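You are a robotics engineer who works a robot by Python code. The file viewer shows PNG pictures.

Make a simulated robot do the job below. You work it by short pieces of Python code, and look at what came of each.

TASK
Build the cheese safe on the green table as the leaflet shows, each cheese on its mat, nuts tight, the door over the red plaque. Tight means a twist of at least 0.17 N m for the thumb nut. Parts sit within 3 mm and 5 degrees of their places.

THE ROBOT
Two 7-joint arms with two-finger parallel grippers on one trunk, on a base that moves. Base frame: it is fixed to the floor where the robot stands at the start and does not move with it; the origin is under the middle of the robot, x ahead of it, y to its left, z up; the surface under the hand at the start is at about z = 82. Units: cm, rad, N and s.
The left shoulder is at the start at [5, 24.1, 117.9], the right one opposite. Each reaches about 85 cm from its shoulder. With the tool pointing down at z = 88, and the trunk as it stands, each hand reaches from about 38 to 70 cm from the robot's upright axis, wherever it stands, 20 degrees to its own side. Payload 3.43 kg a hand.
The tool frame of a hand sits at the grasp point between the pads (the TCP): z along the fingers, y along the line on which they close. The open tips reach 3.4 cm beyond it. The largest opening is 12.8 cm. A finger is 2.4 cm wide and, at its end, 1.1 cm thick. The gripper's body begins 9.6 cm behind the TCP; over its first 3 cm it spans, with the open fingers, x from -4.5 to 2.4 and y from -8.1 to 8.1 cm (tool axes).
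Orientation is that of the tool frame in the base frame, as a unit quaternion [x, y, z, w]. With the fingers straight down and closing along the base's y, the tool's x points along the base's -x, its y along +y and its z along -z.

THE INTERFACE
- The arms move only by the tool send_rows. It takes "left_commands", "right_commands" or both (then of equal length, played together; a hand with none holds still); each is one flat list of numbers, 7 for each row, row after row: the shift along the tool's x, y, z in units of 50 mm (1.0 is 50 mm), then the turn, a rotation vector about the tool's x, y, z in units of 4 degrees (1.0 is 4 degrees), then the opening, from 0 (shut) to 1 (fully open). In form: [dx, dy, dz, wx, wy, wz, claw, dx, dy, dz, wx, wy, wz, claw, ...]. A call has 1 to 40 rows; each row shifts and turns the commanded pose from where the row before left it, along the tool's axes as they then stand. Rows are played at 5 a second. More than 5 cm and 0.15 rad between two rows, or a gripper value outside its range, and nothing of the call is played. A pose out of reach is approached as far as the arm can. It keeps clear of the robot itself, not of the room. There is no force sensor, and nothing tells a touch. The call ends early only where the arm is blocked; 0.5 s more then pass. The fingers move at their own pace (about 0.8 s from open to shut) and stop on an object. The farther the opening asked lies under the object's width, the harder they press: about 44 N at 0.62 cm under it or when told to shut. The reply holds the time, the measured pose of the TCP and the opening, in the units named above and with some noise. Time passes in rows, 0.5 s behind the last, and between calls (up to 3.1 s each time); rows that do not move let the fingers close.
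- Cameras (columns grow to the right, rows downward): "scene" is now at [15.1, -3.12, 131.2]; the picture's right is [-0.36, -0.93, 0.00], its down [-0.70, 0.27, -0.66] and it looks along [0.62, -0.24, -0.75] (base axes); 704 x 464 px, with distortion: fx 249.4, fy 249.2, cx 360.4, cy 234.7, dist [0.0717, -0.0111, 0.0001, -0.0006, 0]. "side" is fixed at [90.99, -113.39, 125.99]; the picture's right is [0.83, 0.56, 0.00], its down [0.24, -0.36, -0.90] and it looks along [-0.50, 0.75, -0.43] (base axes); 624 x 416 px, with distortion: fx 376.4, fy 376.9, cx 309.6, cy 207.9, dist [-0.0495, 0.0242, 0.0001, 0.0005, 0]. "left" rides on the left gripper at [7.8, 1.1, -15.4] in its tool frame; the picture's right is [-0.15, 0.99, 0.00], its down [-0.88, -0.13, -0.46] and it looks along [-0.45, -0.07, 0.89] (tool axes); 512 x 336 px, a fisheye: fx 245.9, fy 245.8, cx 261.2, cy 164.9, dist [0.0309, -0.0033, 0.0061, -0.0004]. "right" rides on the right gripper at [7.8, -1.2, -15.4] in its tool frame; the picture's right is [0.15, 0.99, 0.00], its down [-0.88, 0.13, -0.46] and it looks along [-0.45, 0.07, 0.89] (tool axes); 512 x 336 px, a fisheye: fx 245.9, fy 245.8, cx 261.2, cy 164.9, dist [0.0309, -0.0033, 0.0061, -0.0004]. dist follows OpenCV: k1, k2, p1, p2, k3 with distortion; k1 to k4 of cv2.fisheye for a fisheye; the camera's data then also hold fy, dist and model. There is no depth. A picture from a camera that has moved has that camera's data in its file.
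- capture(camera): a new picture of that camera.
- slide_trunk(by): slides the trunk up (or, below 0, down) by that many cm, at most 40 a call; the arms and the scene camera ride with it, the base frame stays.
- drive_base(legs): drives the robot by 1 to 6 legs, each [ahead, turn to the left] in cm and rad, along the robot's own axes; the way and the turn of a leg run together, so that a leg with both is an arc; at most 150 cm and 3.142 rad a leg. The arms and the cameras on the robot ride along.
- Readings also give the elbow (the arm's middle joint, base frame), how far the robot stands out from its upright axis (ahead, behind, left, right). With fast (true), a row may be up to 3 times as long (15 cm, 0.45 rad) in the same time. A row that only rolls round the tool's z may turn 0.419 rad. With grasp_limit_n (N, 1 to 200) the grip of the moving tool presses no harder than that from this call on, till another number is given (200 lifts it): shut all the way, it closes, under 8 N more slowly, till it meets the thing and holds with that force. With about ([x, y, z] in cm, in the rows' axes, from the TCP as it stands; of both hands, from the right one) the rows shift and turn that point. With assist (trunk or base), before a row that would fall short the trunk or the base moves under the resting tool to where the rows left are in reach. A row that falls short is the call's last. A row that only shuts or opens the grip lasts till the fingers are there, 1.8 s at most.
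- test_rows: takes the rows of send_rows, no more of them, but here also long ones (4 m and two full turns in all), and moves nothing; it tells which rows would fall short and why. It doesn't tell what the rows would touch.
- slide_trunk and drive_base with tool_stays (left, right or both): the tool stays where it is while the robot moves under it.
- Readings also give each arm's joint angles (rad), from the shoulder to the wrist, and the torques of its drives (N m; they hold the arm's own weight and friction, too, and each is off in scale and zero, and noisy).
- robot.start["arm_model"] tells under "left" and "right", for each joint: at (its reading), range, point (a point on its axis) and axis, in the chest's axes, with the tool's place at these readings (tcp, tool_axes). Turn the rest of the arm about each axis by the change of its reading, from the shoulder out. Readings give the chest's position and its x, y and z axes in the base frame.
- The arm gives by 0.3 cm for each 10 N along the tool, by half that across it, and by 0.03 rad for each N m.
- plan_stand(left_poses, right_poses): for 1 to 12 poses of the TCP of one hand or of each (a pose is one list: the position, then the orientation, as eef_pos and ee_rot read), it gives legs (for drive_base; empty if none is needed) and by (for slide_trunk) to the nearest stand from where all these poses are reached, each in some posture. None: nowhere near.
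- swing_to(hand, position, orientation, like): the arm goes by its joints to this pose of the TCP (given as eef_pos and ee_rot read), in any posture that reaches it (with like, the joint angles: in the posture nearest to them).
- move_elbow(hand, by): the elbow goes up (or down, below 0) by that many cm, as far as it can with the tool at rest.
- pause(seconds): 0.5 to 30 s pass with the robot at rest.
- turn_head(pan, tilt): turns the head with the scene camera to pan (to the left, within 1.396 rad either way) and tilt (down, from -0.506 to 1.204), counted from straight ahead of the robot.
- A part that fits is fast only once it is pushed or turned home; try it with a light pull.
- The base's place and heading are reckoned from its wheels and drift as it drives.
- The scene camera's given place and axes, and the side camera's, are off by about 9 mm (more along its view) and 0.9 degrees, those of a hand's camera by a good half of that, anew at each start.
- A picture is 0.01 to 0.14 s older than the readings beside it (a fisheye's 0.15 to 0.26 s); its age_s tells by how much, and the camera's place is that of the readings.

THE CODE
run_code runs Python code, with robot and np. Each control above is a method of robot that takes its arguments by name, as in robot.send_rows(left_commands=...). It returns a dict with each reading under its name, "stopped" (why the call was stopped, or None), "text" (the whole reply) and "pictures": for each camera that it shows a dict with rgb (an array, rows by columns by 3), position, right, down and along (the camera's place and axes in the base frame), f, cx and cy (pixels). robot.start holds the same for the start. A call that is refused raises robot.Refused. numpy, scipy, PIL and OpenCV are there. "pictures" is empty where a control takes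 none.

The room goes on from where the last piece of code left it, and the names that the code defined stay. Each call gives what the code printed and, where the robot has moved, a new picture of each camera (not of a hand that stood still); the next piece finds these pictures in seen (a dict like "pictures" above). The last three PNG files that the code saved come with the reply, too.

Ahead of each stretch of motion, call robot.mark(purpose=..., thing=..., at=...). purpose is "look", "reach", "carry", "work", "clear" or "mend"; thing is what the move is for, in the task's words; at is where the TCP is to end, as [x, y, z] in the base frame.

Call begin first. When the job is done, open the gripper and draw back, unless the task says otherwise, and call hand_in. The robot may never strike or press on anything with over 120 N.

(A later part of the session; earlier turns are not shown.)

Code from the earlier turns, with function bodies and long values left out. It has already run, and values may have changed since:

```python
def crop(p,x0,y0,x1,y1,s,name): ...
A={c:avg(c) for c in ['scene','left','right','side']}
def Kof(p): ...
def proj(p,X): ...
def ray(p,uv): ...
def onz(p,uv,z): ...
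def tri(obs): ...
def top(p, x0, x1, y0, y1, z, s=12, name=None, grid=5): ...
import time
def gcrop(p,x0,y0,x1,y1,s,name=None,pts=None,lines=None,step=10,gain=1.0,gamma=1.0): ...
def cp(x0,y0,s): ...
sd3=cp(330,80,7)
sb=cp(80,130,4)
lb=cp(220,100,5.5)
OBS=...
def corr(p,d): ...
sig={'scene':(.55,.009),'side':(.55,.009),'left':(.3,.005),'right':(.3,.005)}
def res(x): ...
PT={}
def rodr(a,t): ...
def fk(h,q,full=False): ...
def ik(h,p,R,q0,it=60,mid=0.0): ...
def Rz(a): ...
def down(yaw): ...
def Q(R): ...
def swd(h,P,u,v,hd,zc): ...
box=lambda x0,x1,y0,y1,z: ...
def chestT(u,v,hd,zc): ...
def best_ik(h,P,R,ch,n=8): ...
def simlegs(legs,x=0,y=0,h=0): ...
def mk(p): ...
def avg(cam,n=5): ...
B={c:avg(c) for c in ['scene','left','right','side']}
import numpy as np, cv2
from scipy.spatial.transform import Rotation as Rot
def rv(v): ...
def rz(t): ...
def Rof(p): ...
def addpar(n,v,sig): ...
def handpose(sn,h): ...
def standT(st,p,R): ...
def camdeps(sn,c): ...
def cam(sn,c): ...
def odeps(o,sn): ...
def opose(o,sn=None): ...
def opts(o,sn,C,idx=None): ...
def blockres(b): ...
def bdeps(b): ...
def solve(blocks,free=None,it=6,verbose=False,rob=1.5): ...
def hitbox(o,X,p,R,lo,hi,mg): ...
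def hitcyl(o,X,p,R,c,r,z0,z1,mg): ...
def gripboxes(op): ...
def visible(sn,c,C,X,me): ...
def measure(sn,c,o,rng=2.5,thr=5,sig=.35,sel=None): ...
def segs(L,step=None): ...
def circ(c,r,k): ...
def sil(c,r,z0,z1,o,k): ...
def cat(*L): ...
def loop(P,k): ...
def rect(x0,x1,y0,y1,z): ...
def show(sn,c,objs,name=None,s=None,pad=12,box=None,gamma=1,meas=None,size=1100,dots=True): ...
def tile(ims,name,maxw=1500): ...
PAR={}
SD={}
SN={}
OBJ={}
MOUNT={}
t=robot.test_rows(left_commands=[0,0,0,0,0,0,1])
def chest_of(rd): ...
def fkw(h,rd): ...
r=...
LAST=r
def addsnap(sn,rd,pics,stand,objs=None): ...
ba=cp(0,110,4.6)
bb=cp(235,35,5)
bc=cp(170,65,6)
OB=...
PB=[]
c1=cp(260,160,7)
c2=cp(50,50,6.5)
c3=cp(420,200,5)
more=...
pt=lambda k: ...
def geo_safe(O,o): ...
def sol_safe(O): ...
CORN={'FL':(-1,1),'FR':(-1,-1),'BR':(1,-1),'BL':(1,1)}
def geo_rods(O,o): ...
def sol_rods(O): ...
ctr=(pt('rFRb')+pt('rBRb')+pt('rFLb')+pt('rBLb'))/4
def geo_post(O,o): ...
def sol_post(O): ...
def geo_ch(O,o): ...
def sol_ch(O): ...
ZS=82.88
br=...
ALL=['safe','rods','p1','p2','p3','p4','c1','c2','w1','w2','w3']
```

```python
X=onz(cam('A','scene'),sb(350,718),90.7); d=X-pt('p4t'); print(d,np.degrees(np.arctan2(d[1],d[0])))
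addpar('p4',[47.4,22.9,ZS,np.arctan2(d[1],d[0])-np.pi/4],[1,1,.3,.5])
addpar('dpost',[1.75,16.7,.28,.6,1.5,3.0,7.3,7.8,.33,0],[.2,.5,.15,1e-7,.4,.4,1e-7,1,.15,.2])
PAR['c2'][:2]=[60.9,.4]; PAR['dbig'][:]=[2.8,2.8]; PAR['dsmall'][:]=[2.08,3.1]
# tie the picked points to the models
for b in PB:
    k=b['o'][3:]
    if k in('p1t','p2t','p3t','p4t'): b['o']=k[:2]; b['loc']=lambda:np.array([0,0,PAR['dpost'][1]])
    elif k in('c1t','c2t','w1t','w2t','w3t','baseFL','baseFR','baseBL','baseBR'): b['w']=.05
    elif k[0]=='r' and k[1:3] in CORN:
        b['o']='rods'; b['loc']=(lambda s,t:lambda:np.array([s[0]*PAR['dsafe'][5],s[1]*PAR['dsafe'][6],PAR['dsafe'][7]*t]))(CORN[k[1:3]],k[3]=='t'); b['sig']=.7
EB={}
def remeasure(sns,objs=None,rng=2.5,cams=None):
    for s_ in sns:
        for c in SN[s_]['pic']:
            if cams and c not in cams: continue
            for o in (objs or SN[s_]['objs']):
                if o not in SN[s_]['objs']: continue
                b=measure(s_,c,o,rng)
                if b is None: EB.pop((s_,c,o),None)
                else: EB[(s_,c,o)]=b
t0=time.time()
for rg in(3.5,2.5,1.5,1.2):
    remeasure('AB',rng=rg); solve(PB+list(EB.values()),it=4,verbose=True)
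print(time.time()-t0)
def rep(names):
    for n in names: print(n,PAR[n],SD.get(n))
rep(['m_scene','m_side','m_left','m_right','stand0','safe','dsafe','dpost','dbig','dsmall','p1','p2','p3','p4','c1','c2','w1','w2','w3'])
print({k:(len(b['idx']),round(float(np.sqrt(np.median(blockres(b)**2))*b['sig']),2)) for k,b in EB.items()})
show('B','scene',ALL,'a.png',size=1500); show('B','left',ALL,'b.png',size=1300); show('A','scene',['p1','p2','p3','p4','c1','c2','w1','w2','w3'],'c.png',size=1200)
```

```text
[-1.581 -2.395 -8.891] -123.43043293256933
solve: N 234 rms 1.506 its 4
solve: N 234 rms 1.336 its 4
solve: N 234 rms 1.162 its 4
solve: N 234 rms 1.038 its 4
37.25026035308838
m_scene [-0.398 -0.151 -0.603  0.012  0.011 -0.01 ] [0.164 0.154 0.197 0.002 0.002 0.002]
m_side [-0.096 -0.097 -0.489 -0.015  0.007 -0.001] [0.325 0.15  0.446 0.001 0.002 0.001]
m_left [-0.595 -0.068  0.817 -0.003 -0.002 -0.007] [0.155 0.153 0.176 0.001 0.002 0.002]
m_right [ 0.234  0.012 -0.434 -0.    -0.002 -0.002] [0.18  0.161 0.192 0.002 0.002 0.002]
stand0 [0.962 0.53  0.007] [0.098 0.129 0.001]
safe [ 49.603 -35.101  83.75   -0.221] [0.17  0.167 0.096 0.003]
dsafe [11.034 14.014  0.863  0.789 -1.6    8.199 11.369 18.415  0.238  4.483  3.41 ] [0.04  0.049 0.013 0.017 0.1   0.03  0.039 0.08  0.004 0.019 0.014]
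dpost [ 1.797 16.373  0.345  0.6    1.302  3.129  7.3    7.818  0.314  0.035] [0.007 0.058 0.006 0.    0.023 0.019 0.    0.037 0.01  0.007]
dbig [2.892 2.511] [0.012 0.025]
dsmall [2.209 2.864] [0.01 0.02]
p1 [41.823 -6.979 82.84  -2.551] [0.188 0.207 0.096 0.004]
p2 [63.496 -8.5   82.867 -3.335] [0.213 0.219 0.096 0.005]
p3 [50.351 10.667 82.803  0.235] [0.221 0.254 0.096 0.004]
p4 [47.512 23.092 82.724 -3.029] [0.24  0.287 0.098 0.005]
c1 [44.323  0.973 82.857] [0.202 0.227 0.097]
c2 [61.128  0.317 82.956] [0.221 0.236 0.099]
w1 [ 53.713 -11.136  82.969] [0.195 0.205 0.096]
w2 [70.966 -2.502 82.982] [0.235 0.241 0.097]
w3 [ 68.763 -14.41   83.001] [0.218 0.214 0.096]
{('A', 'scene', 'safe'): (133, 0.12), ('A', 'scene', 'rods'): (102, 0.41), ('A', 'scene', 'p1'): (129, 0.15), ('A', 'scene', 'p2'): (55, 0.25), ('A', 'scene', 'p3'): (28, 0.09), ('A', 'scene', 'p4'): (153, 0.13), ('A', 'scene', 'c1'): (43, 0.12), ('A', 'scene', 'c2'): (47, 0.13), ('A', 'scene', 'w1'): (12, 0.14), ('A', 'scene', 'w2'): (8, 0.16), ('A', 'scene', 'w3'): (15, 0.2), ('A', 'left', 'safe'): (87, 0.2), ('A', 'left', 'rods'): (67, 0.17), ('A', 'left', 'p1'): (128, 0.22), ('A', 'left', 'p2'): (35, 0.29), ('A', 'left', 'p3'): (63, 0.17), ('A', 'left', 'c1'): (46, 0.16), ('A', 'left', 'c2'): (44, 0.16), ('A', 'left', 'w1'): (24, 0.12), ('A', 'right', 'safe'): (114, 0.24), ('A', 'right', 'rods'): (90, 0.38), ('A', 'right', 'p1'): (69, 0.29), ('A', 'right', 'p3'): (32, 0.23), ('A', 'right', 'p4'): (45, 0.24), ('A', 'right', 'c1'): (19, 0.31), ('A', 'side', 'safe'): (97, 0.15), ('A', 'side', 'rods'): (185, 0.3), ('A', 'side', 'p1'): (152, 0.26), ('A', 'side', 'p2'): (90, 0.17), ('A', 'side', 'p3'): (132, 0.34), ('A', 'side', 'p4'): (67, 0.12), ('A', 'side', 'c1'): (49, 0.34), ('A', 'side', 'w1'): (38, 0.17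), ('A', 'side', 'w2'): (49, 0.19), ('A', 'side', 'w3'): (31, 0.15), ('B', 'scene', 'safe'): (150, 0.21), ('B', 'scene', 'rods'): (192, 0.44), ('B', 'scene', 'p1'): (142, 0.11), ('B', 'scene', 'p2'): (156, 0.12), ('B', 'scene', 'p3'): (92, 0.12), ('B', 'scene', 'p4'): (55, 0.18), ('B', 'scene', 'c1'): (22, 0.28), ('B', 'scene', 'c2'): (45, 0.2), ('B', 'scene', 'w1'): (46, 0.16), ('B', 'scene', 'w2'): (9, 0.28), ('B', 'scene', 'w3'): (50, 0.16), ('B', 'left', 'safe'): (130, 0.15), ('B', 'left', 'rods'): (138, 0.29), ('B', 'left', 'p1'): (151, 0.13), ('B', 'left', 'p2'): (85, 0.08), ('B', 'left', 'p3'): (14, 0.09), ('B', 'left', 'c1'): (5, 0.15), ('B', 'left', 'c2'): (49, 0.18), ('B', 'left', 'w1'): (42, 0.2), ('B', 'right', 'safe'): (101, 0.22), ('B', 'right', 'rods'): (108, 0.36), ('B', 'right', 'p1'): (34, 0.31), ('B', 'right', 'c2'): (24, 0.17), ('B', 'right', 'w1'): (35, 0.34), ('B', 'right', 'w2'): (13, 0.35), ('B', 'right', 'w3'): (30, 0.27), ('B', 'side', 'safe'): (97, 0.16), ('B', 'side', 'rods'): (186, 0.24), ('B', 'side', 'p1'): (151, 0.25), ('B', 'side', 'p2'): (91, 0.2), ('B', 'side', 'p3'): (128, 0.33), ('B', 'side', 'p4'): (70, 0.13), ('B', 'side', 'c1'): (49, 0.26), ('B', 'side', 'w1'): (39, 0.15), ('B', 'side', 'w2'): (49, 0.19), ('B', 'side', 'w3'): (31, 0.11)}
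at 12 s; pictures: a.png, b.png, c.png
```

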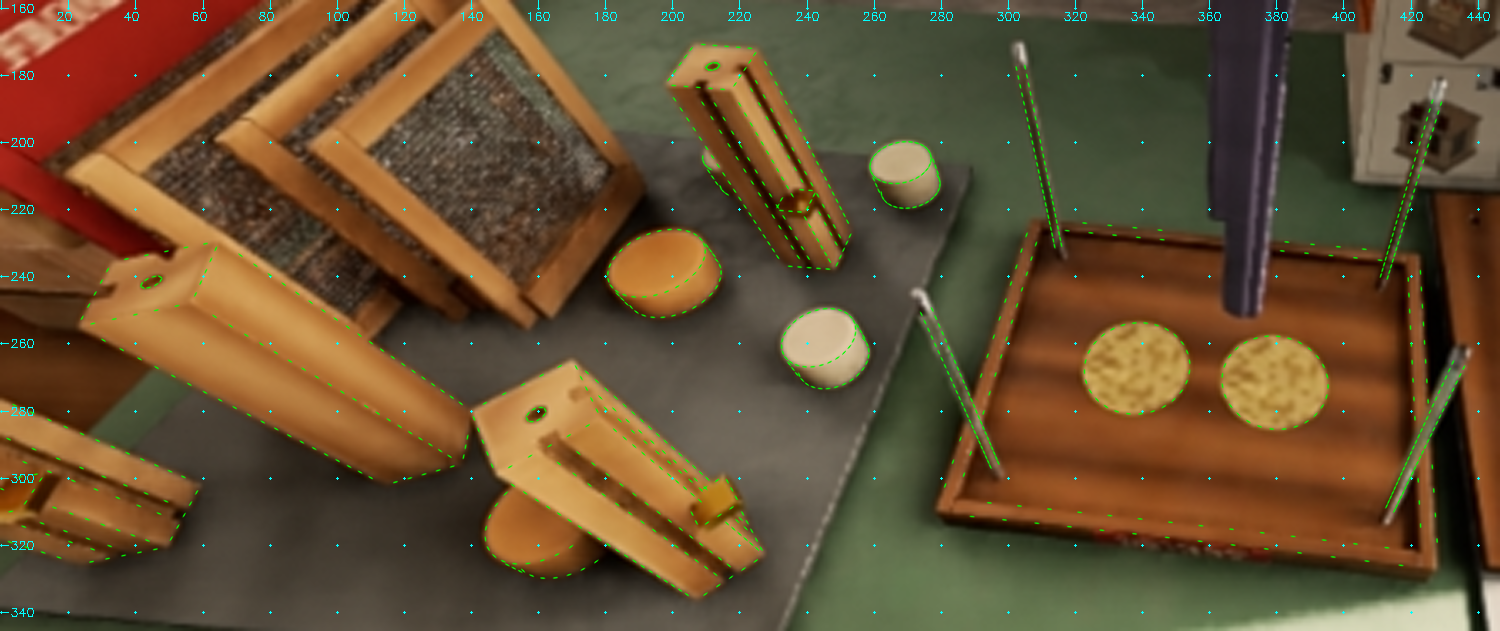

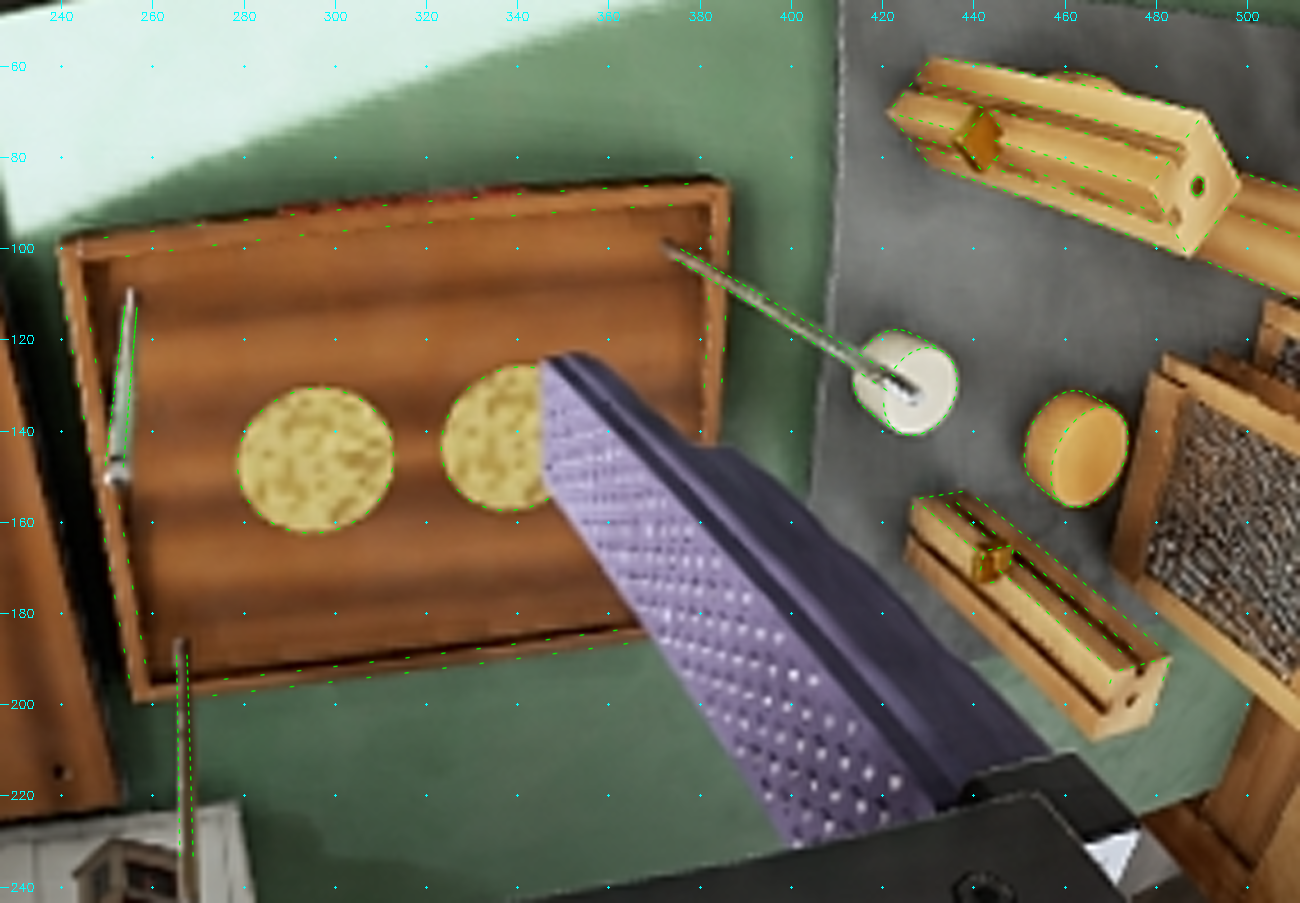

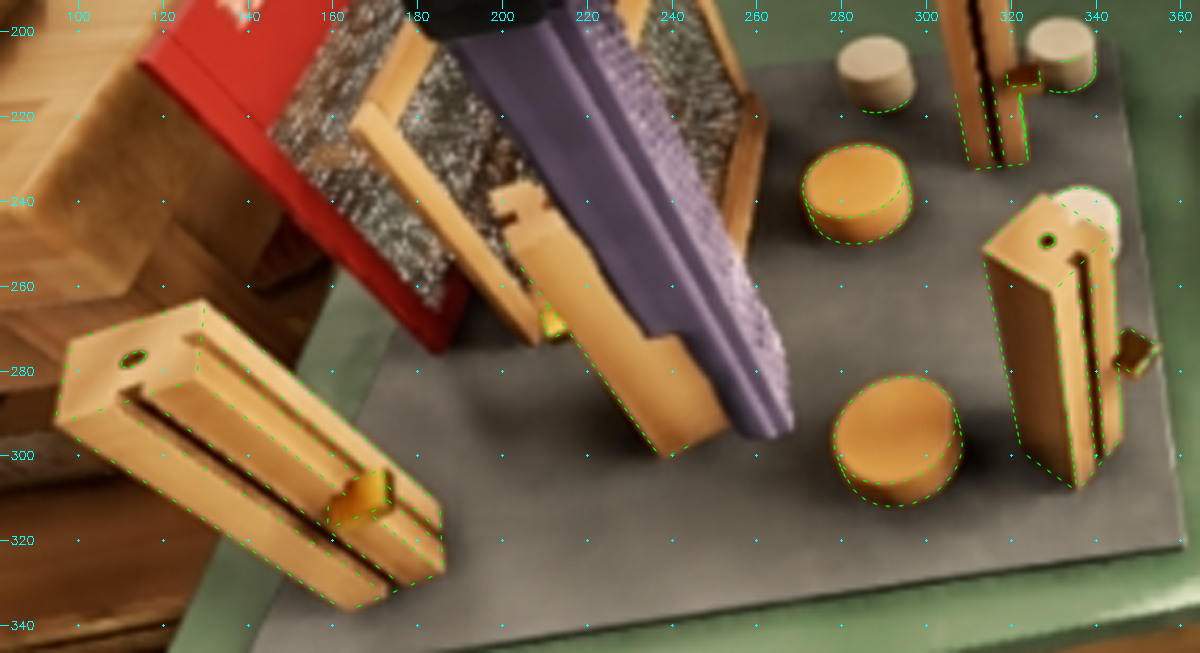

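```python
for k,(sx,sy) in CORN.items():
    p,R=opose('safe'); addpar('rod'+k,p+R@[sx*8.28,sy*11.28,0],[.5,.5,.1])
def geo_rod(O,o): return sil((0,0),PAR['drod'][0],.5,PAR['drod'][1]-.3,o,30)
addpar('drod',[.25,18.5],[.05,.5])
for k in CORN: OBJ['rod'+k]=dict(par=['rod'+k,'drod'],geo=geo_rod,solid=lambda O:[('cyl',(0,0),PAR['drod'][0],0,PAR['drod'][1])],nearw=.7)
RODS=['rod'+k for k in CORN]
ALL=['safe']+RODS+['p1','p2','p3','p4','c1','c2','w1','w2','w3']
for s_ in'AB': SN[s_]['objs']=list(ALL)
for k in list(EB):
    if k[2] in('rods','safe'): del EB[k]
names={id(b):None for b in PB}
for b in PB:
    if b['o']=='rods':
        L=b['loc'](); k=[k for k,s_ in CORN.items() if np.sign(L[0])==s_[0] and np.sign(L[1])==s_[1]][0]
        b['o']='rod'+k; b['loc']=(lambda t:lambda:np.array([0,0,PAR['drod'][1]*t]))(L[2]>1); b['sig']=.6
solve(PB+list(EB.values()),it=5,verbose=True)
rep(RODS+['drod'])
for rg in(1.5,1.2):
    remeasure('AB',RODS,rng=rg); solve(PB+list(EB.values()),it=4,verbose=True)
rep(RODS+['drod','m_scene','m_side','m_left','m_right','stand0','pt_matL','pt_matR','pt_roofhA','pt_roofhB','pt_roofhC','pt_roofhD'])
for a,b in(('FR','FL'),('BR','BL'),('FR','BR'),('FL','BL')):
    d=PAR['rod'+b]-PAR['rod'+a]; print(a,b,np.hypot(*d[:2]),np.degrees(np.arctan2(d[1],d[0])))
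tile([show('B','scene',[r_],s=9,pad=6) for r_ in RODS]+[show('B','side',[r_],s=8,pad=6) for r_ in RODS],'a.png')
tile([show('B','left',[r_],s=9,pad=6) for r_ in RODS]+[show('A','scene',[r_],s=8,pad=6) for r_ in RODS],'b.png')
```

```text
solve: N 233 rms 0.982 its 5
rodFL [ 44.022 -22.152  83.701] [0.156 0.159 0.074]
rodFR [ 38.946 -44.167  83.779] [0.141 0.139 0.07 ]
rodBR [ 55.192 -47.917  83.725] [0.163 0.158 0.074]
rodBL [ 60.245 -26.046  83.734] [0.198 0.174 0.092]
drod [ 0.25  18.487] [0.05  0.089]
solve: N 233 rms 1.136 its 4
solve: N 233 rms 1.072 its 4
rodFL [ 44.062 -22.202  83.718] [0.145 0.152 0.067]
rodFR [ 39.052 -44.254  83.717] [0.134 0.132 0.065]
rodBR [ 55.172 -47.893  83.731] [0.148 0.143 0.067]
rodBL [ 60.265 -26.033  83.728] [0.161 0.157 0.083]
drod [ 0.266 18.46 ] [0.003 0.088]
m_scene [-0.334 -0.099 -0.586  0.013  0.009 -0.008] [0.146 0.134 0.188 0.002 0.002 0.002]
m_side [ 0.023 -0.047 -0.526 -0.014  0.006 -0.003] [0.315 0.132 0.431 0.001 0.002 0.001]
m_left [-0.648 -0.078  0.823 -0.003  0.    -0.005] [0.136 0.133 0.166 0.001 0.002 0.002]
m_right [ 0.267  0.01  -0.391  0.    -0.001 -0.001] [0.17  0.146 0.185 0.002 0.002 0.002]
stand0 [0.974 0.558 0.007] [0.097 0.126 0.001]
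pt_matL [ 50.528 -30.587  83.744] [0.164 0.156 0.11 ]
pt_matR [ 48.513 -39.335  83.747] [0.152 0.145 0.103]
pt_roofhA [ 35.23  -68.738  83.901] [0.151 0.164 0.09 ]
pt_roofhB [ 38.089 -52.389  83.975] [0.141 0.142 0.089]
pt_roofhC [ 60.375 -56.346  83.952] [0.187 0.167 0.129]
pt_roofhD [ 57.415 -72.582  83.99 ] [0.188 0.195 0.126]
FR FL 22.614001589173522 77.20090127850999
BR BL 22.445998192418646 76.88317042316531
FR BR 16.525324344210652 -12.722523977174928
FL BL 16.650424520588587 -13.302409953419998
at 12 s; pictures: a.png, b.png
```

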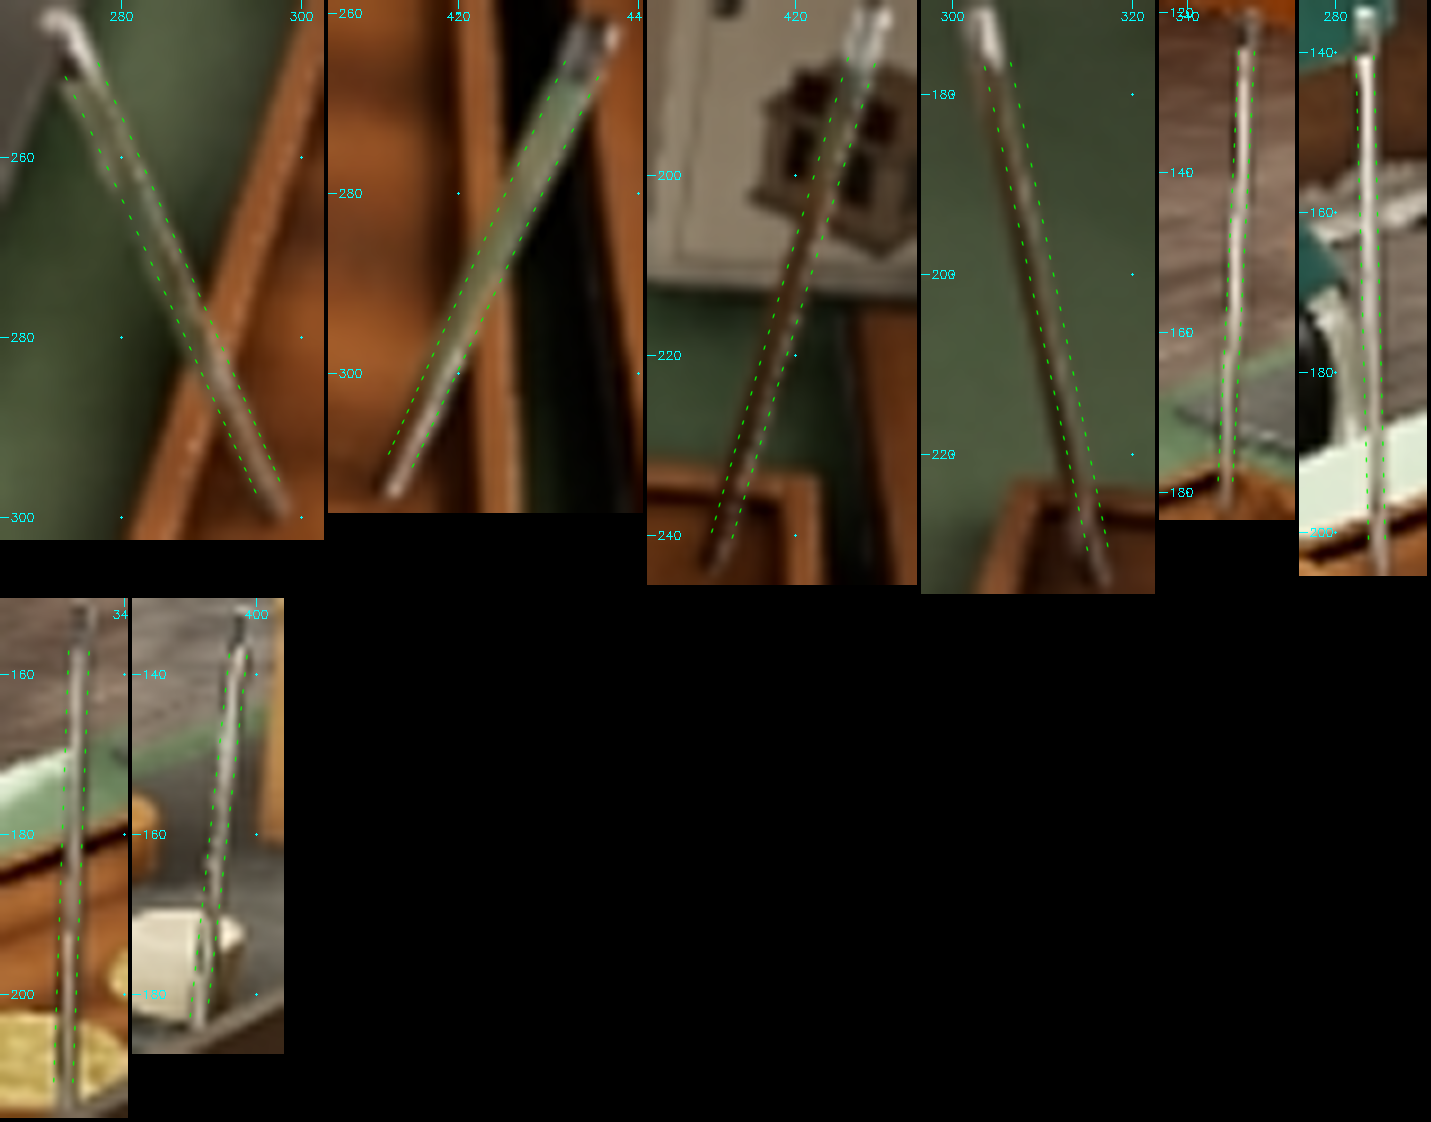

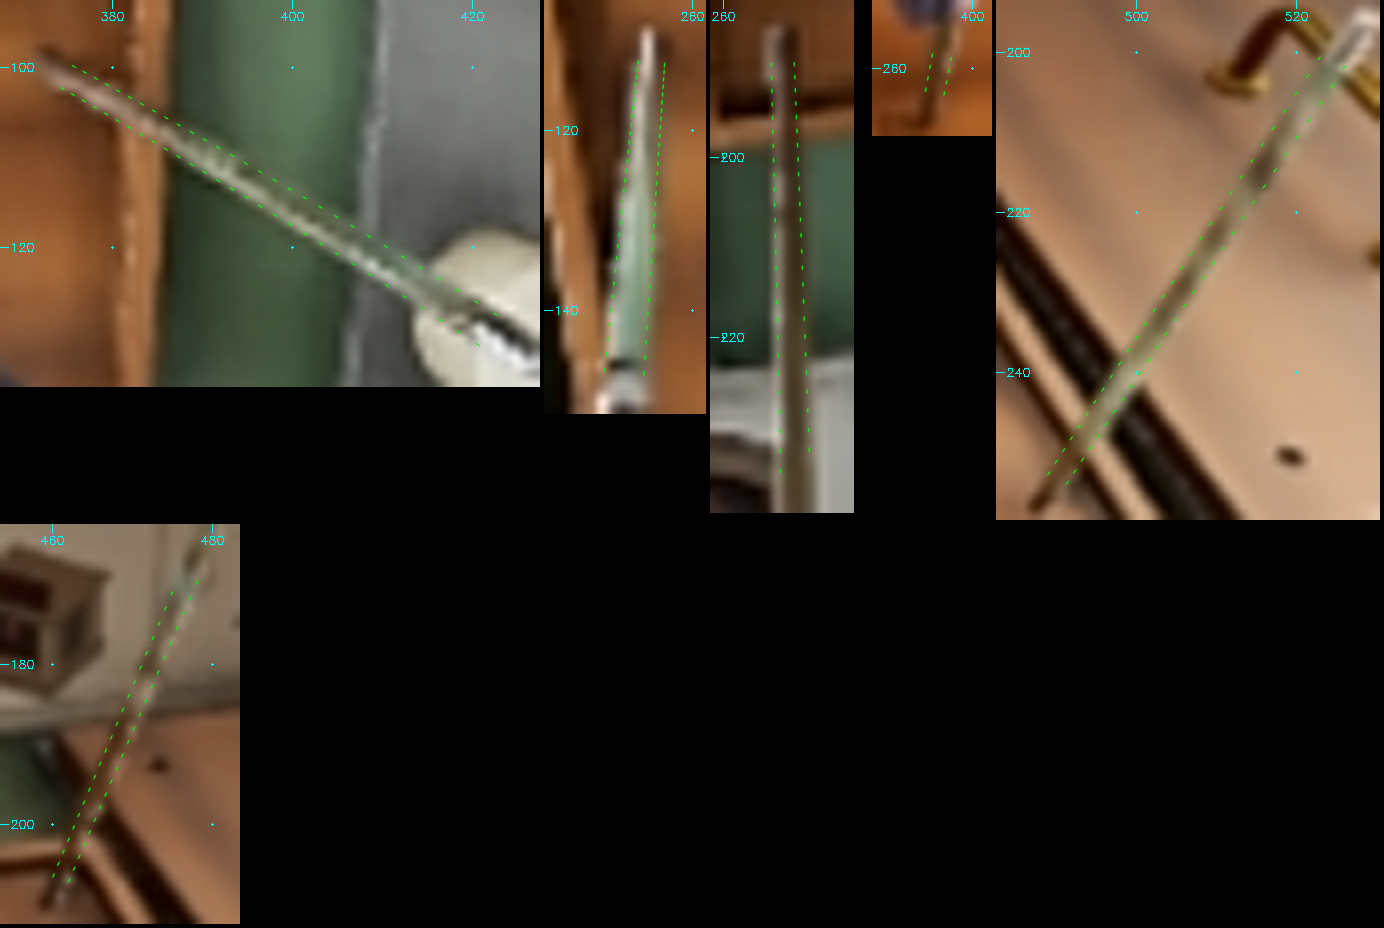

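```python
addpar('safe',[49.63,-35.1,83.73,np.radians(-13.0)],[1,1,1,.1])
addpar('dsafe',[10.98,13.96,.8,.75,-1.6,8.29,11.28,18.46,.26,4.48,3.41],[.5,.5,.3,.3,.1,.3,.3,.5,.1,.3,.3])
for k in list(EB):
    if k[2] in RODS: del EB[k]
for b in PB:
    if b['o'] in RODS:
        t=b['loc']()[2]>1; s_=CORN[b['o'][3:]]; b['o']='rods'; b['loc']=(lambda s,t:lambda:np.array([s[0]*PAR['dsafe'][5],s[1]*PAR['dsafe'][6],PAR['dsafe'][7]*t]))(s_,t)
ALL=['safe','rods','p1','p2','p3','p4','c1','c2','w1','w2','w3']
for s_ in'AB': SN[s_]['objs']=list(ALL)
for rg in(1.3,1.2):
    remeasure('AB',['safe','rods'],rng=rg); solve(PB+list(EB.values()),it=4,verbose=True)
rep(['safe','dsafe','m_scene','m_side','m_left','m_right'])
def finglines(sn,h):
    p,R=handpose(sn,h); w=SN[sn][h+'_open']/2; L=[]
    for s in(-1,1):
        L.append([p+R@np.array(v) for v in[(1.2,s*w,-9.6),(1.2,s*w,-3),(1.2,s*w,3.4),(-1.2,s*w,3.4),(-1.2,s*w,-3),(-1.2,s*w,-9.6)]])
        L.append([p+R@np.array(v) for v in[(1.2,s*w,3.4),(1.2,s*(w+1.1),3.4),(1.2,s*(w+1.1),0)]])
    return L
tile([gcrop(cam('B','left'),80,110,470,250,3.6,lines=finglines('B','left'),step=20),gcrop(cam('B','right'),80,110,470,250,3.6,lines=finglines('B','right'),step=20)],'a.png')
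tile([gcrop(cam('B','scene'),340,90,640,280,4,lines=finglines('B','left'),step=20),gcrop(cam('B','side'),40,20,320,140,5,lines=finglines('B','left')+finglines('B','right'),step=20)],'b.png')
show('B','scene',['safe','rods'],'c.png',size=1200)
```

```text
solve: N 234 rms 1.081 its 4
solve: N 234 rms 1.034 its 4
safe [ 49.636 -35.066  83.72   -0.223] [0.17  0.167 0.096 0.003]
dsafe [11.034 14.012  0.861  0.789 -1.6    8.253 11.323 18.44   0.27   4.485  3.411] [0.04  0.049 0.014 0.017 0.1   0.03  0.039 0.076 0.004 0.019 0.014]
m_scene [-0.381 -0.116 -0.576  0.012  0.01  -0.009] [0.164 0.154 0.197 0.002 0.002 0.002]
m_side [-0.001 -0.041 -0.575 -0.015  0.006 -0.002] [0.326 0.15  0.446 0.001 0.002 0.001]
m_left [-0.614 -0.091  0.848 -0.003 -0.001 -0.006] [0.155 0.153 0.176 0.001 0.002 0.002]
m_right [ 0.275  0.    -0.417 -0.    -0.002 -0.002] [0.18  0.161 0.192 0.002 0.002 0.002]
at 12 s; pictures: a.png, b.png, c.png
```

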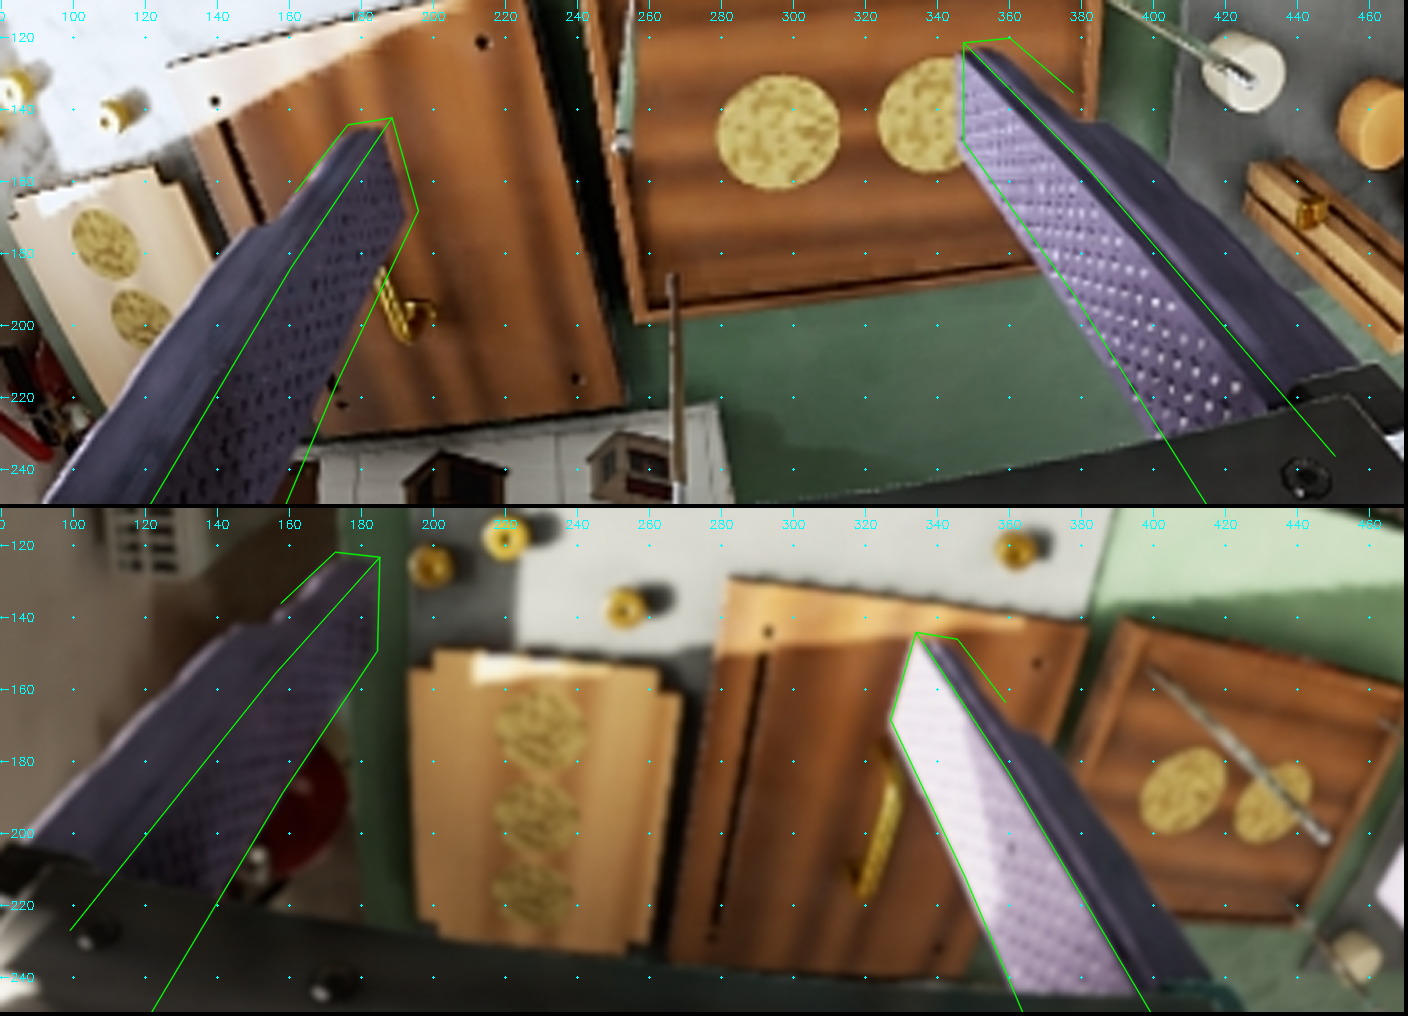

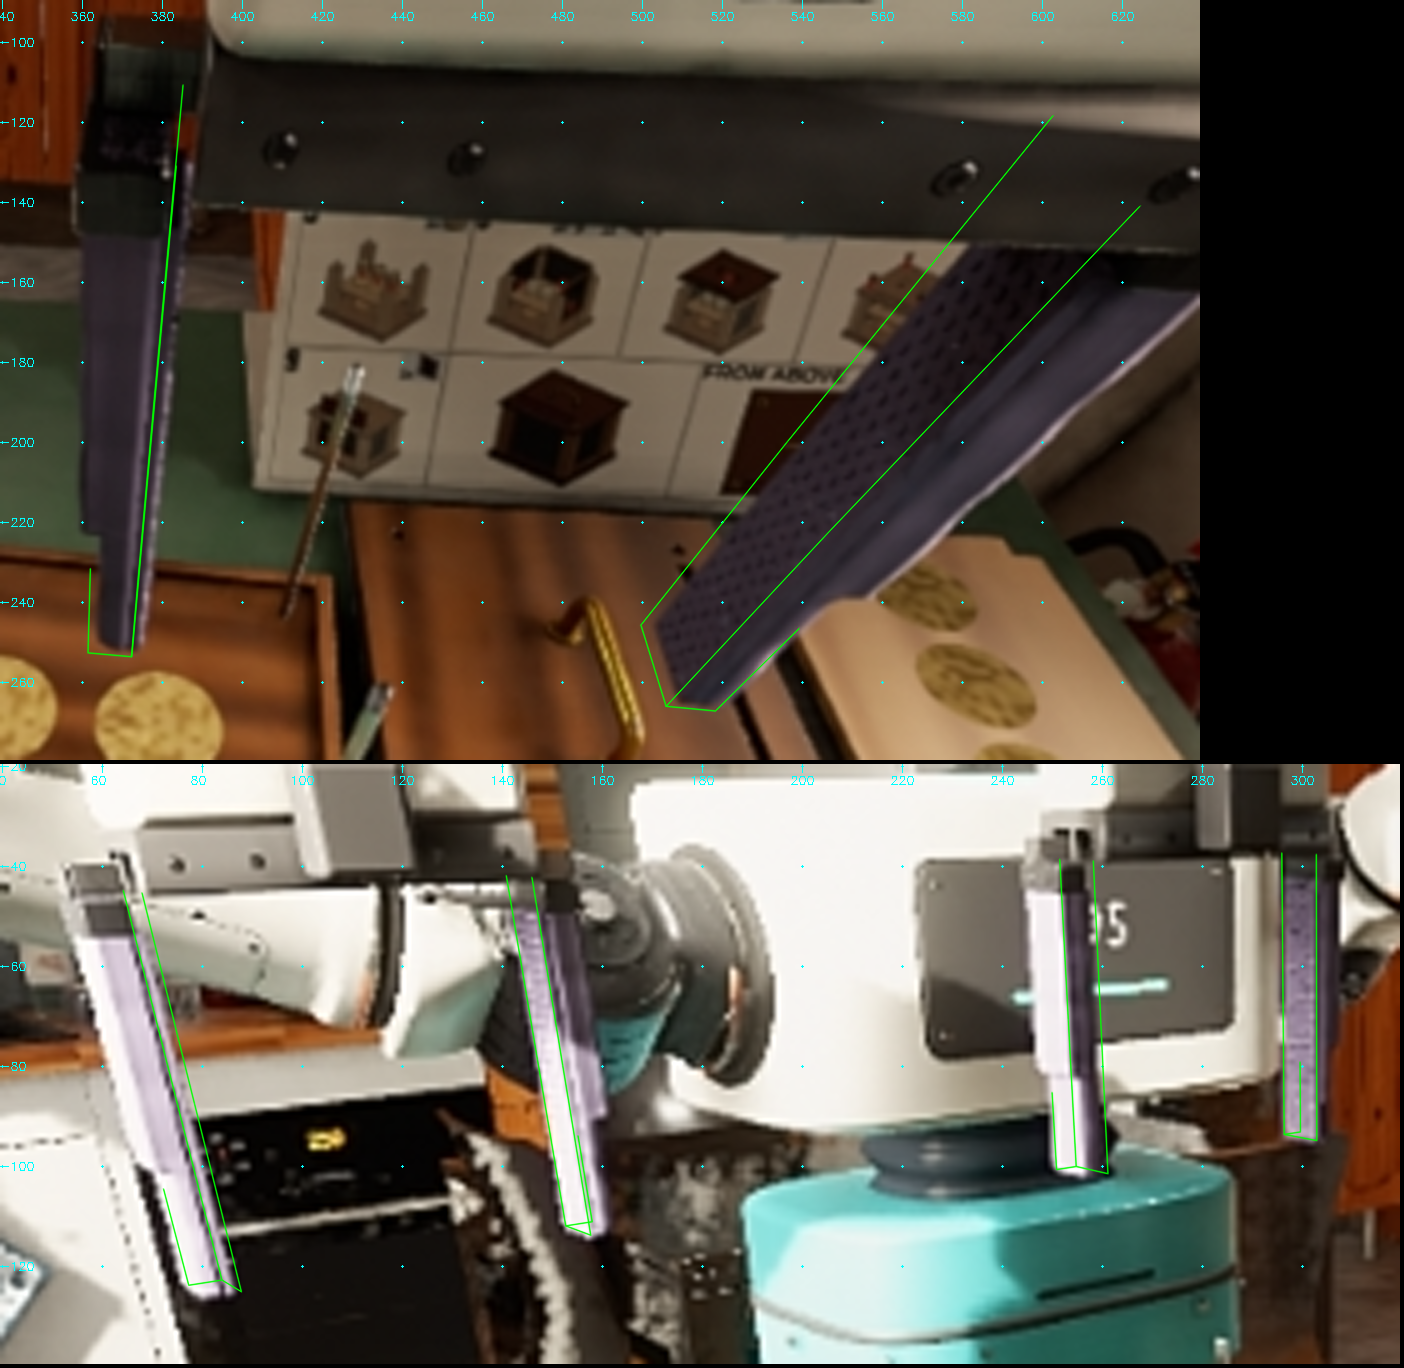

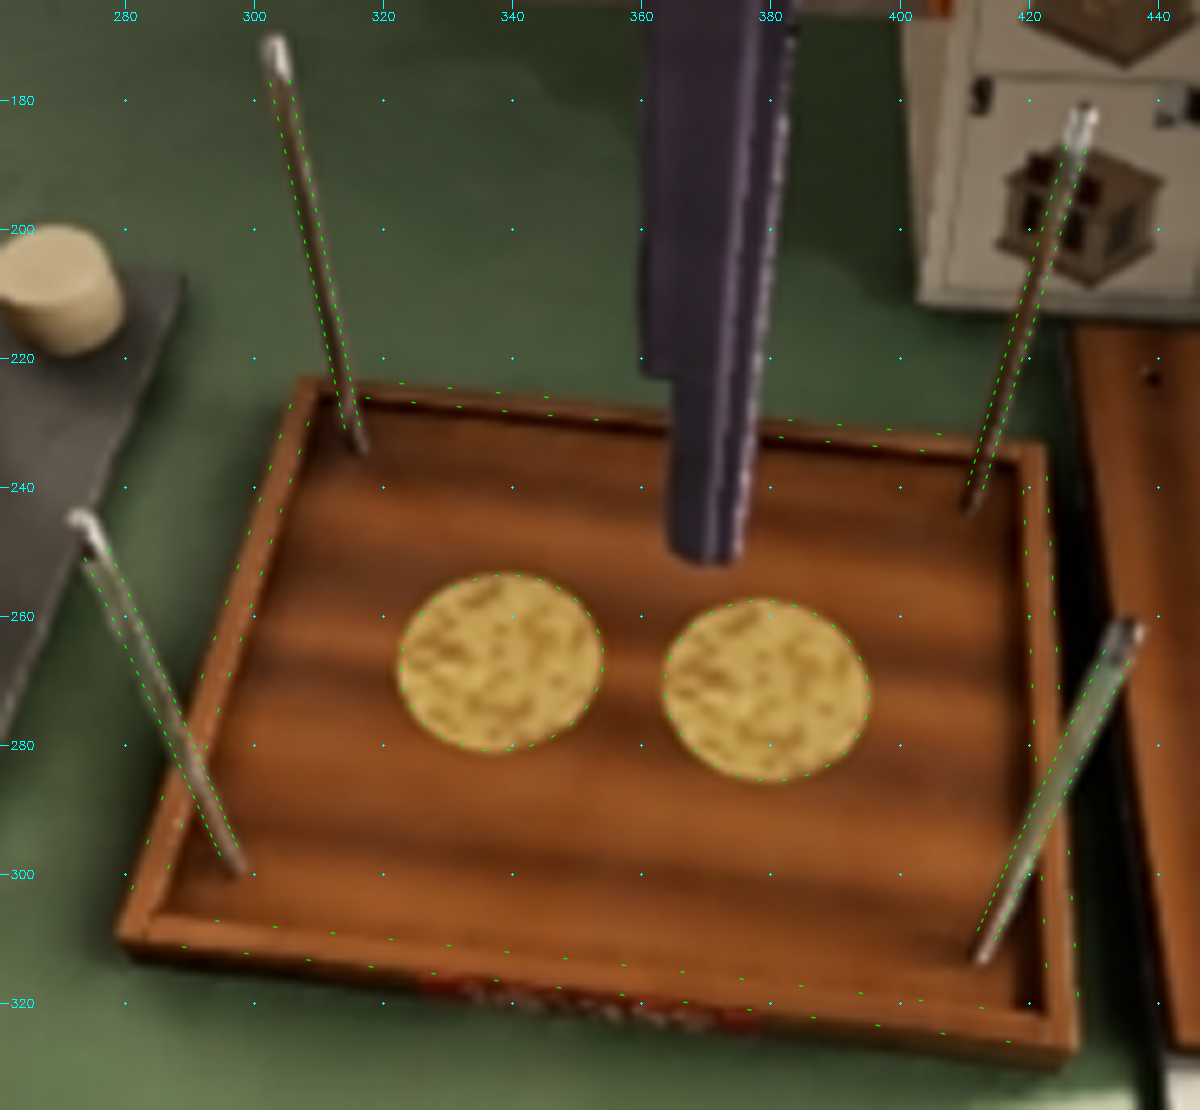

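```python
_cam0=cam
def cam(sn,c):
    q=_cam0(sn,c); d=PAR['m_'+c]; q['f']=q['f']*(1+d[6]); q['fy']=q['fy']*(1+d[6]); return q
for c in sig:
    v=PAR['m_'+c][:6].copy(); addpar('m_'+c,np.zeros(7),[sig[c][0]*1.2]*2+[sig[c][0]*1.8]+[sig[c][1]]*3+[.003]); PAR['m_'+c][:6]=v
addpar('zero',[0,0,0,0],1e-7); addpar('dfing',[1.15,3.4,0],[.08,.04,.05])
def geo_fing(O,o):
    fw,zt,dw=PAR['dfing']; w=O['w']+dw; L=[]
    for s in(-1,1):
        L+=[((-fw,s*w,-6),(-fw,s*w,zt-.2),22),((-fw+.2,s*w,zt),(fw-.2,s*w,zt),8),((fw,s*w,-6),(fw,s*w,zt-.2),10)]
    return segs(L)
_vis0=visible
def visible(sn,c,C,X,me):
    if not me.startswith('fing'): return _vis0(sn,c,C,X,me)
    h=OBJ[me]['held']; p,R=handpose(sn,h); v=np.ones(len(X),bool); w=OBJ[me]['w']
    for lo,hi in gripboxes(2*w)[4:]: v&=~hitbox(C['position'],X,p,R,lo,hi,.3)
    for lo,hi in[((-1.05,w+.1,-9.6),(1.05,w+1,3.3)),((-1.05,-w-1,-9.6),(1.05,-w-.1,3.3))]: v&=~hitbox(C['position'],X,p,R,lo,hi,0)
    return v
for h in('left','right'):
    OBJ['fing'+h]=dict(par=['zero','dfing'],geo=geo_fing,solid=lambda O:[],held=h,G=np.eye(3),w=6.4 if h=='left' else 6.39)
def measfing(rg):
    for s_,c,h in[('A','left','left'),('B','left','left'),('A','right','right'),('B','right','right'),('A','scene','left'),('B','scene','left'),('A','scene','right')]:
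        b=measure(s_,c,'fing'+h,rg,sig=.5)
        if b: EB[(s_,c,'fing'+h)]=b
for rg in(5,3,1.5):
    measfing(rg); solve(PB+list(EB.values()),it=4,verbose=True); rep(['dfing','m_left','m_right','m_scene'])
remeasure('AB',rng=1.2); solve(PB+list(EB.values()),it=4,verbose=True)
rep(['safe','dsafe','dpost','dfing','m_scene','m_side','m_left','m_right','stand0','p1','p2','p3','p4','h_left@A','h_left@B','h_right@A','h_right@B','h_scene@A','h_scene@B'])
tile([show('B','left',['fingleft'],s=4),show('B','right',['fingright'],s=4)],'a.png'); tile([show('B','scene',['fingleft'],s=3.5),show('A','scene',['fingleft'],s=3.5)],'b.png')
```

```text
solve: N 245 rms 1.119 its 4
dfing [1.209 3.399 0.06 ] [0.006 0.038 0.017]
m_left [-0.536 -0.103  0.912 -0.003  0.002 -0.005 -0.   ] [0.024 0.031 0.072 0.001 0.001 0.001 0.001]
m_right [ 0.278 -0.104 -0.545 -0.003  0.    -0.004  0.001] [0.025 0.034 0.076 0.001 0.001 0.001 0.001]
m_scene [-0.456 -0.114 -0.552  0.012  0.009 -0.01  -0.002] [0.074 0.075 0.094 0.002 0.002 0.002 0.001]
solve: N 245 rms 1.073 its 4
dfing [1.231 3.408 0.11 ] [0.006 0.038 0.016]
m_left [-0.506 -0.099  0.745 -0.003  0.002 -0.003  0.001] [0.024 0.029 0.068 0.001 0.001 0.001 0.001]
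m_right [ 0.289 -0.104 -0.709 -0.003  0.    -0.003  0.002] [0.025 0.035 0.075 0.001 0.001 0.001 0.001]
m_scene [-0.566 -0.161 -0.572  0.012  0.01  -0.009 -0.003] [0.074 0.074 0.094 0.002 0.002 0.002 0.001]
solve: N 245 rms 1.036 its 4
dfing [1.225 3.408 0.113] [0.006 0.038 0.016]
m_left [-0.481 -0.098  0.728 -0.004  0.001 -0.001  0.001] [0.023 0.029 0.067 0.001 0.001 0.001 0.001]
m_right [ 0.319 -0.108 -0.719 -0.003 -0.001 -0.001  0.002] [0.025 0.035 0.075 0.001 0.001 0.001 0.001]
m_scene [-0.6   -0.19  -0.537  0.012  0.011 -0.008 -0.003] [0.073 0.074 0.094 0.002 0.002 0.002 0.001]
solve: N 245 rms 1.029 its 4
safe [ 49.733 -34.887  83.731  -0.224] [0.061 0.058 0.064 0.001]
dsafe [11.061 14.043  0.862  0.785 -1.6    8.278 11.357 18.461  0.279  4.495  3.418] [0.021 0.024 0.013 0.017 0.1   0.016 0.019 0.052 0.004 0.013 0.01 ]
dpost [ 1.799 16.378  0.342  0.6    1.327  3.144  7.3    7.826  0.312  0.028] [0.004 0.031 0.006 0.    0.022 0.017 0.    0.029 0.011 0.007]
dfing [1.226 3.407 0.117] [0.006 0.038 0.016]
m_scene [-0.592 -0.203 -0.564  0.012  0.011 -0.008 -0.002] [0.073 0.074 0.094 0.002 0.002 0.002 0.001]
m_side [-0.082 -0.089 -0.688 -0.015  0.008 -0.001 -0.001] [0.153 0.119 0.256 0.001 0.001 0.001 0.002]
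m_left [-0.482 -0.092  0.703 -0.003  0.001 -0.001  0.002] [0.023 0.029 0.067 0.001 0.001 0.001 0.001]
m_right [ 0.318 -0.108 -0.744 -0.003 -0.001 -0.001  0.003] [0.025 0.035 0.075 0.001 0.001 0.001 0.001]
stand0 [1.041 0.652 0.007] [0.067 0.077 0.001]
p1 [41.995 -6.716 82.868 -2.552] [0.077 0.087 0.067 0.003]
p2 [63.725 -8.286 82.903 -3.334] [0.09  0.094 0.069 0.005]
p3 [50.577 10.94  82.849  0.232] [0.099 0.114 0.07  0.004]
p4 [47.754 23.36  82.795 -3.03 ] [0.112 0.132 0.073 0.005]
h_left@A [-0.012 -0.027  0.049 -0.003 -0.001  0.002] [0.047 0.049 0.041 0.001 0.001 0.001]
h_left@B [ 0.007 -0.042  0.004 -0.002  0.001  0.002] [0.046 0.047 0.038 0.001 0.001 0.001]
h_right@A [ 0.018  0.039 -0.036 -0.002 -0.    -0.003] [0.047 0.049 0.038 0.001 0.001 0.001]
h_right@B [-0.02   0.018 -0.036  0.    -0.    -0.001] [0.05  0.051 0.048 0.001 0.001 0.001]
h_scene@A [-0.009 -0.016  0.027 -0.     0.001  0.   ] [0.064 0.064 0.059 0.001 0.001 0.002]
h_scene@B [ 0.004  0.027 -0.023 -0.    -0.001 -0.   ] [0.064 0.064 0.059 0.001 0.001 0.002]
at 12 s; pictures: a.png, b.png
```

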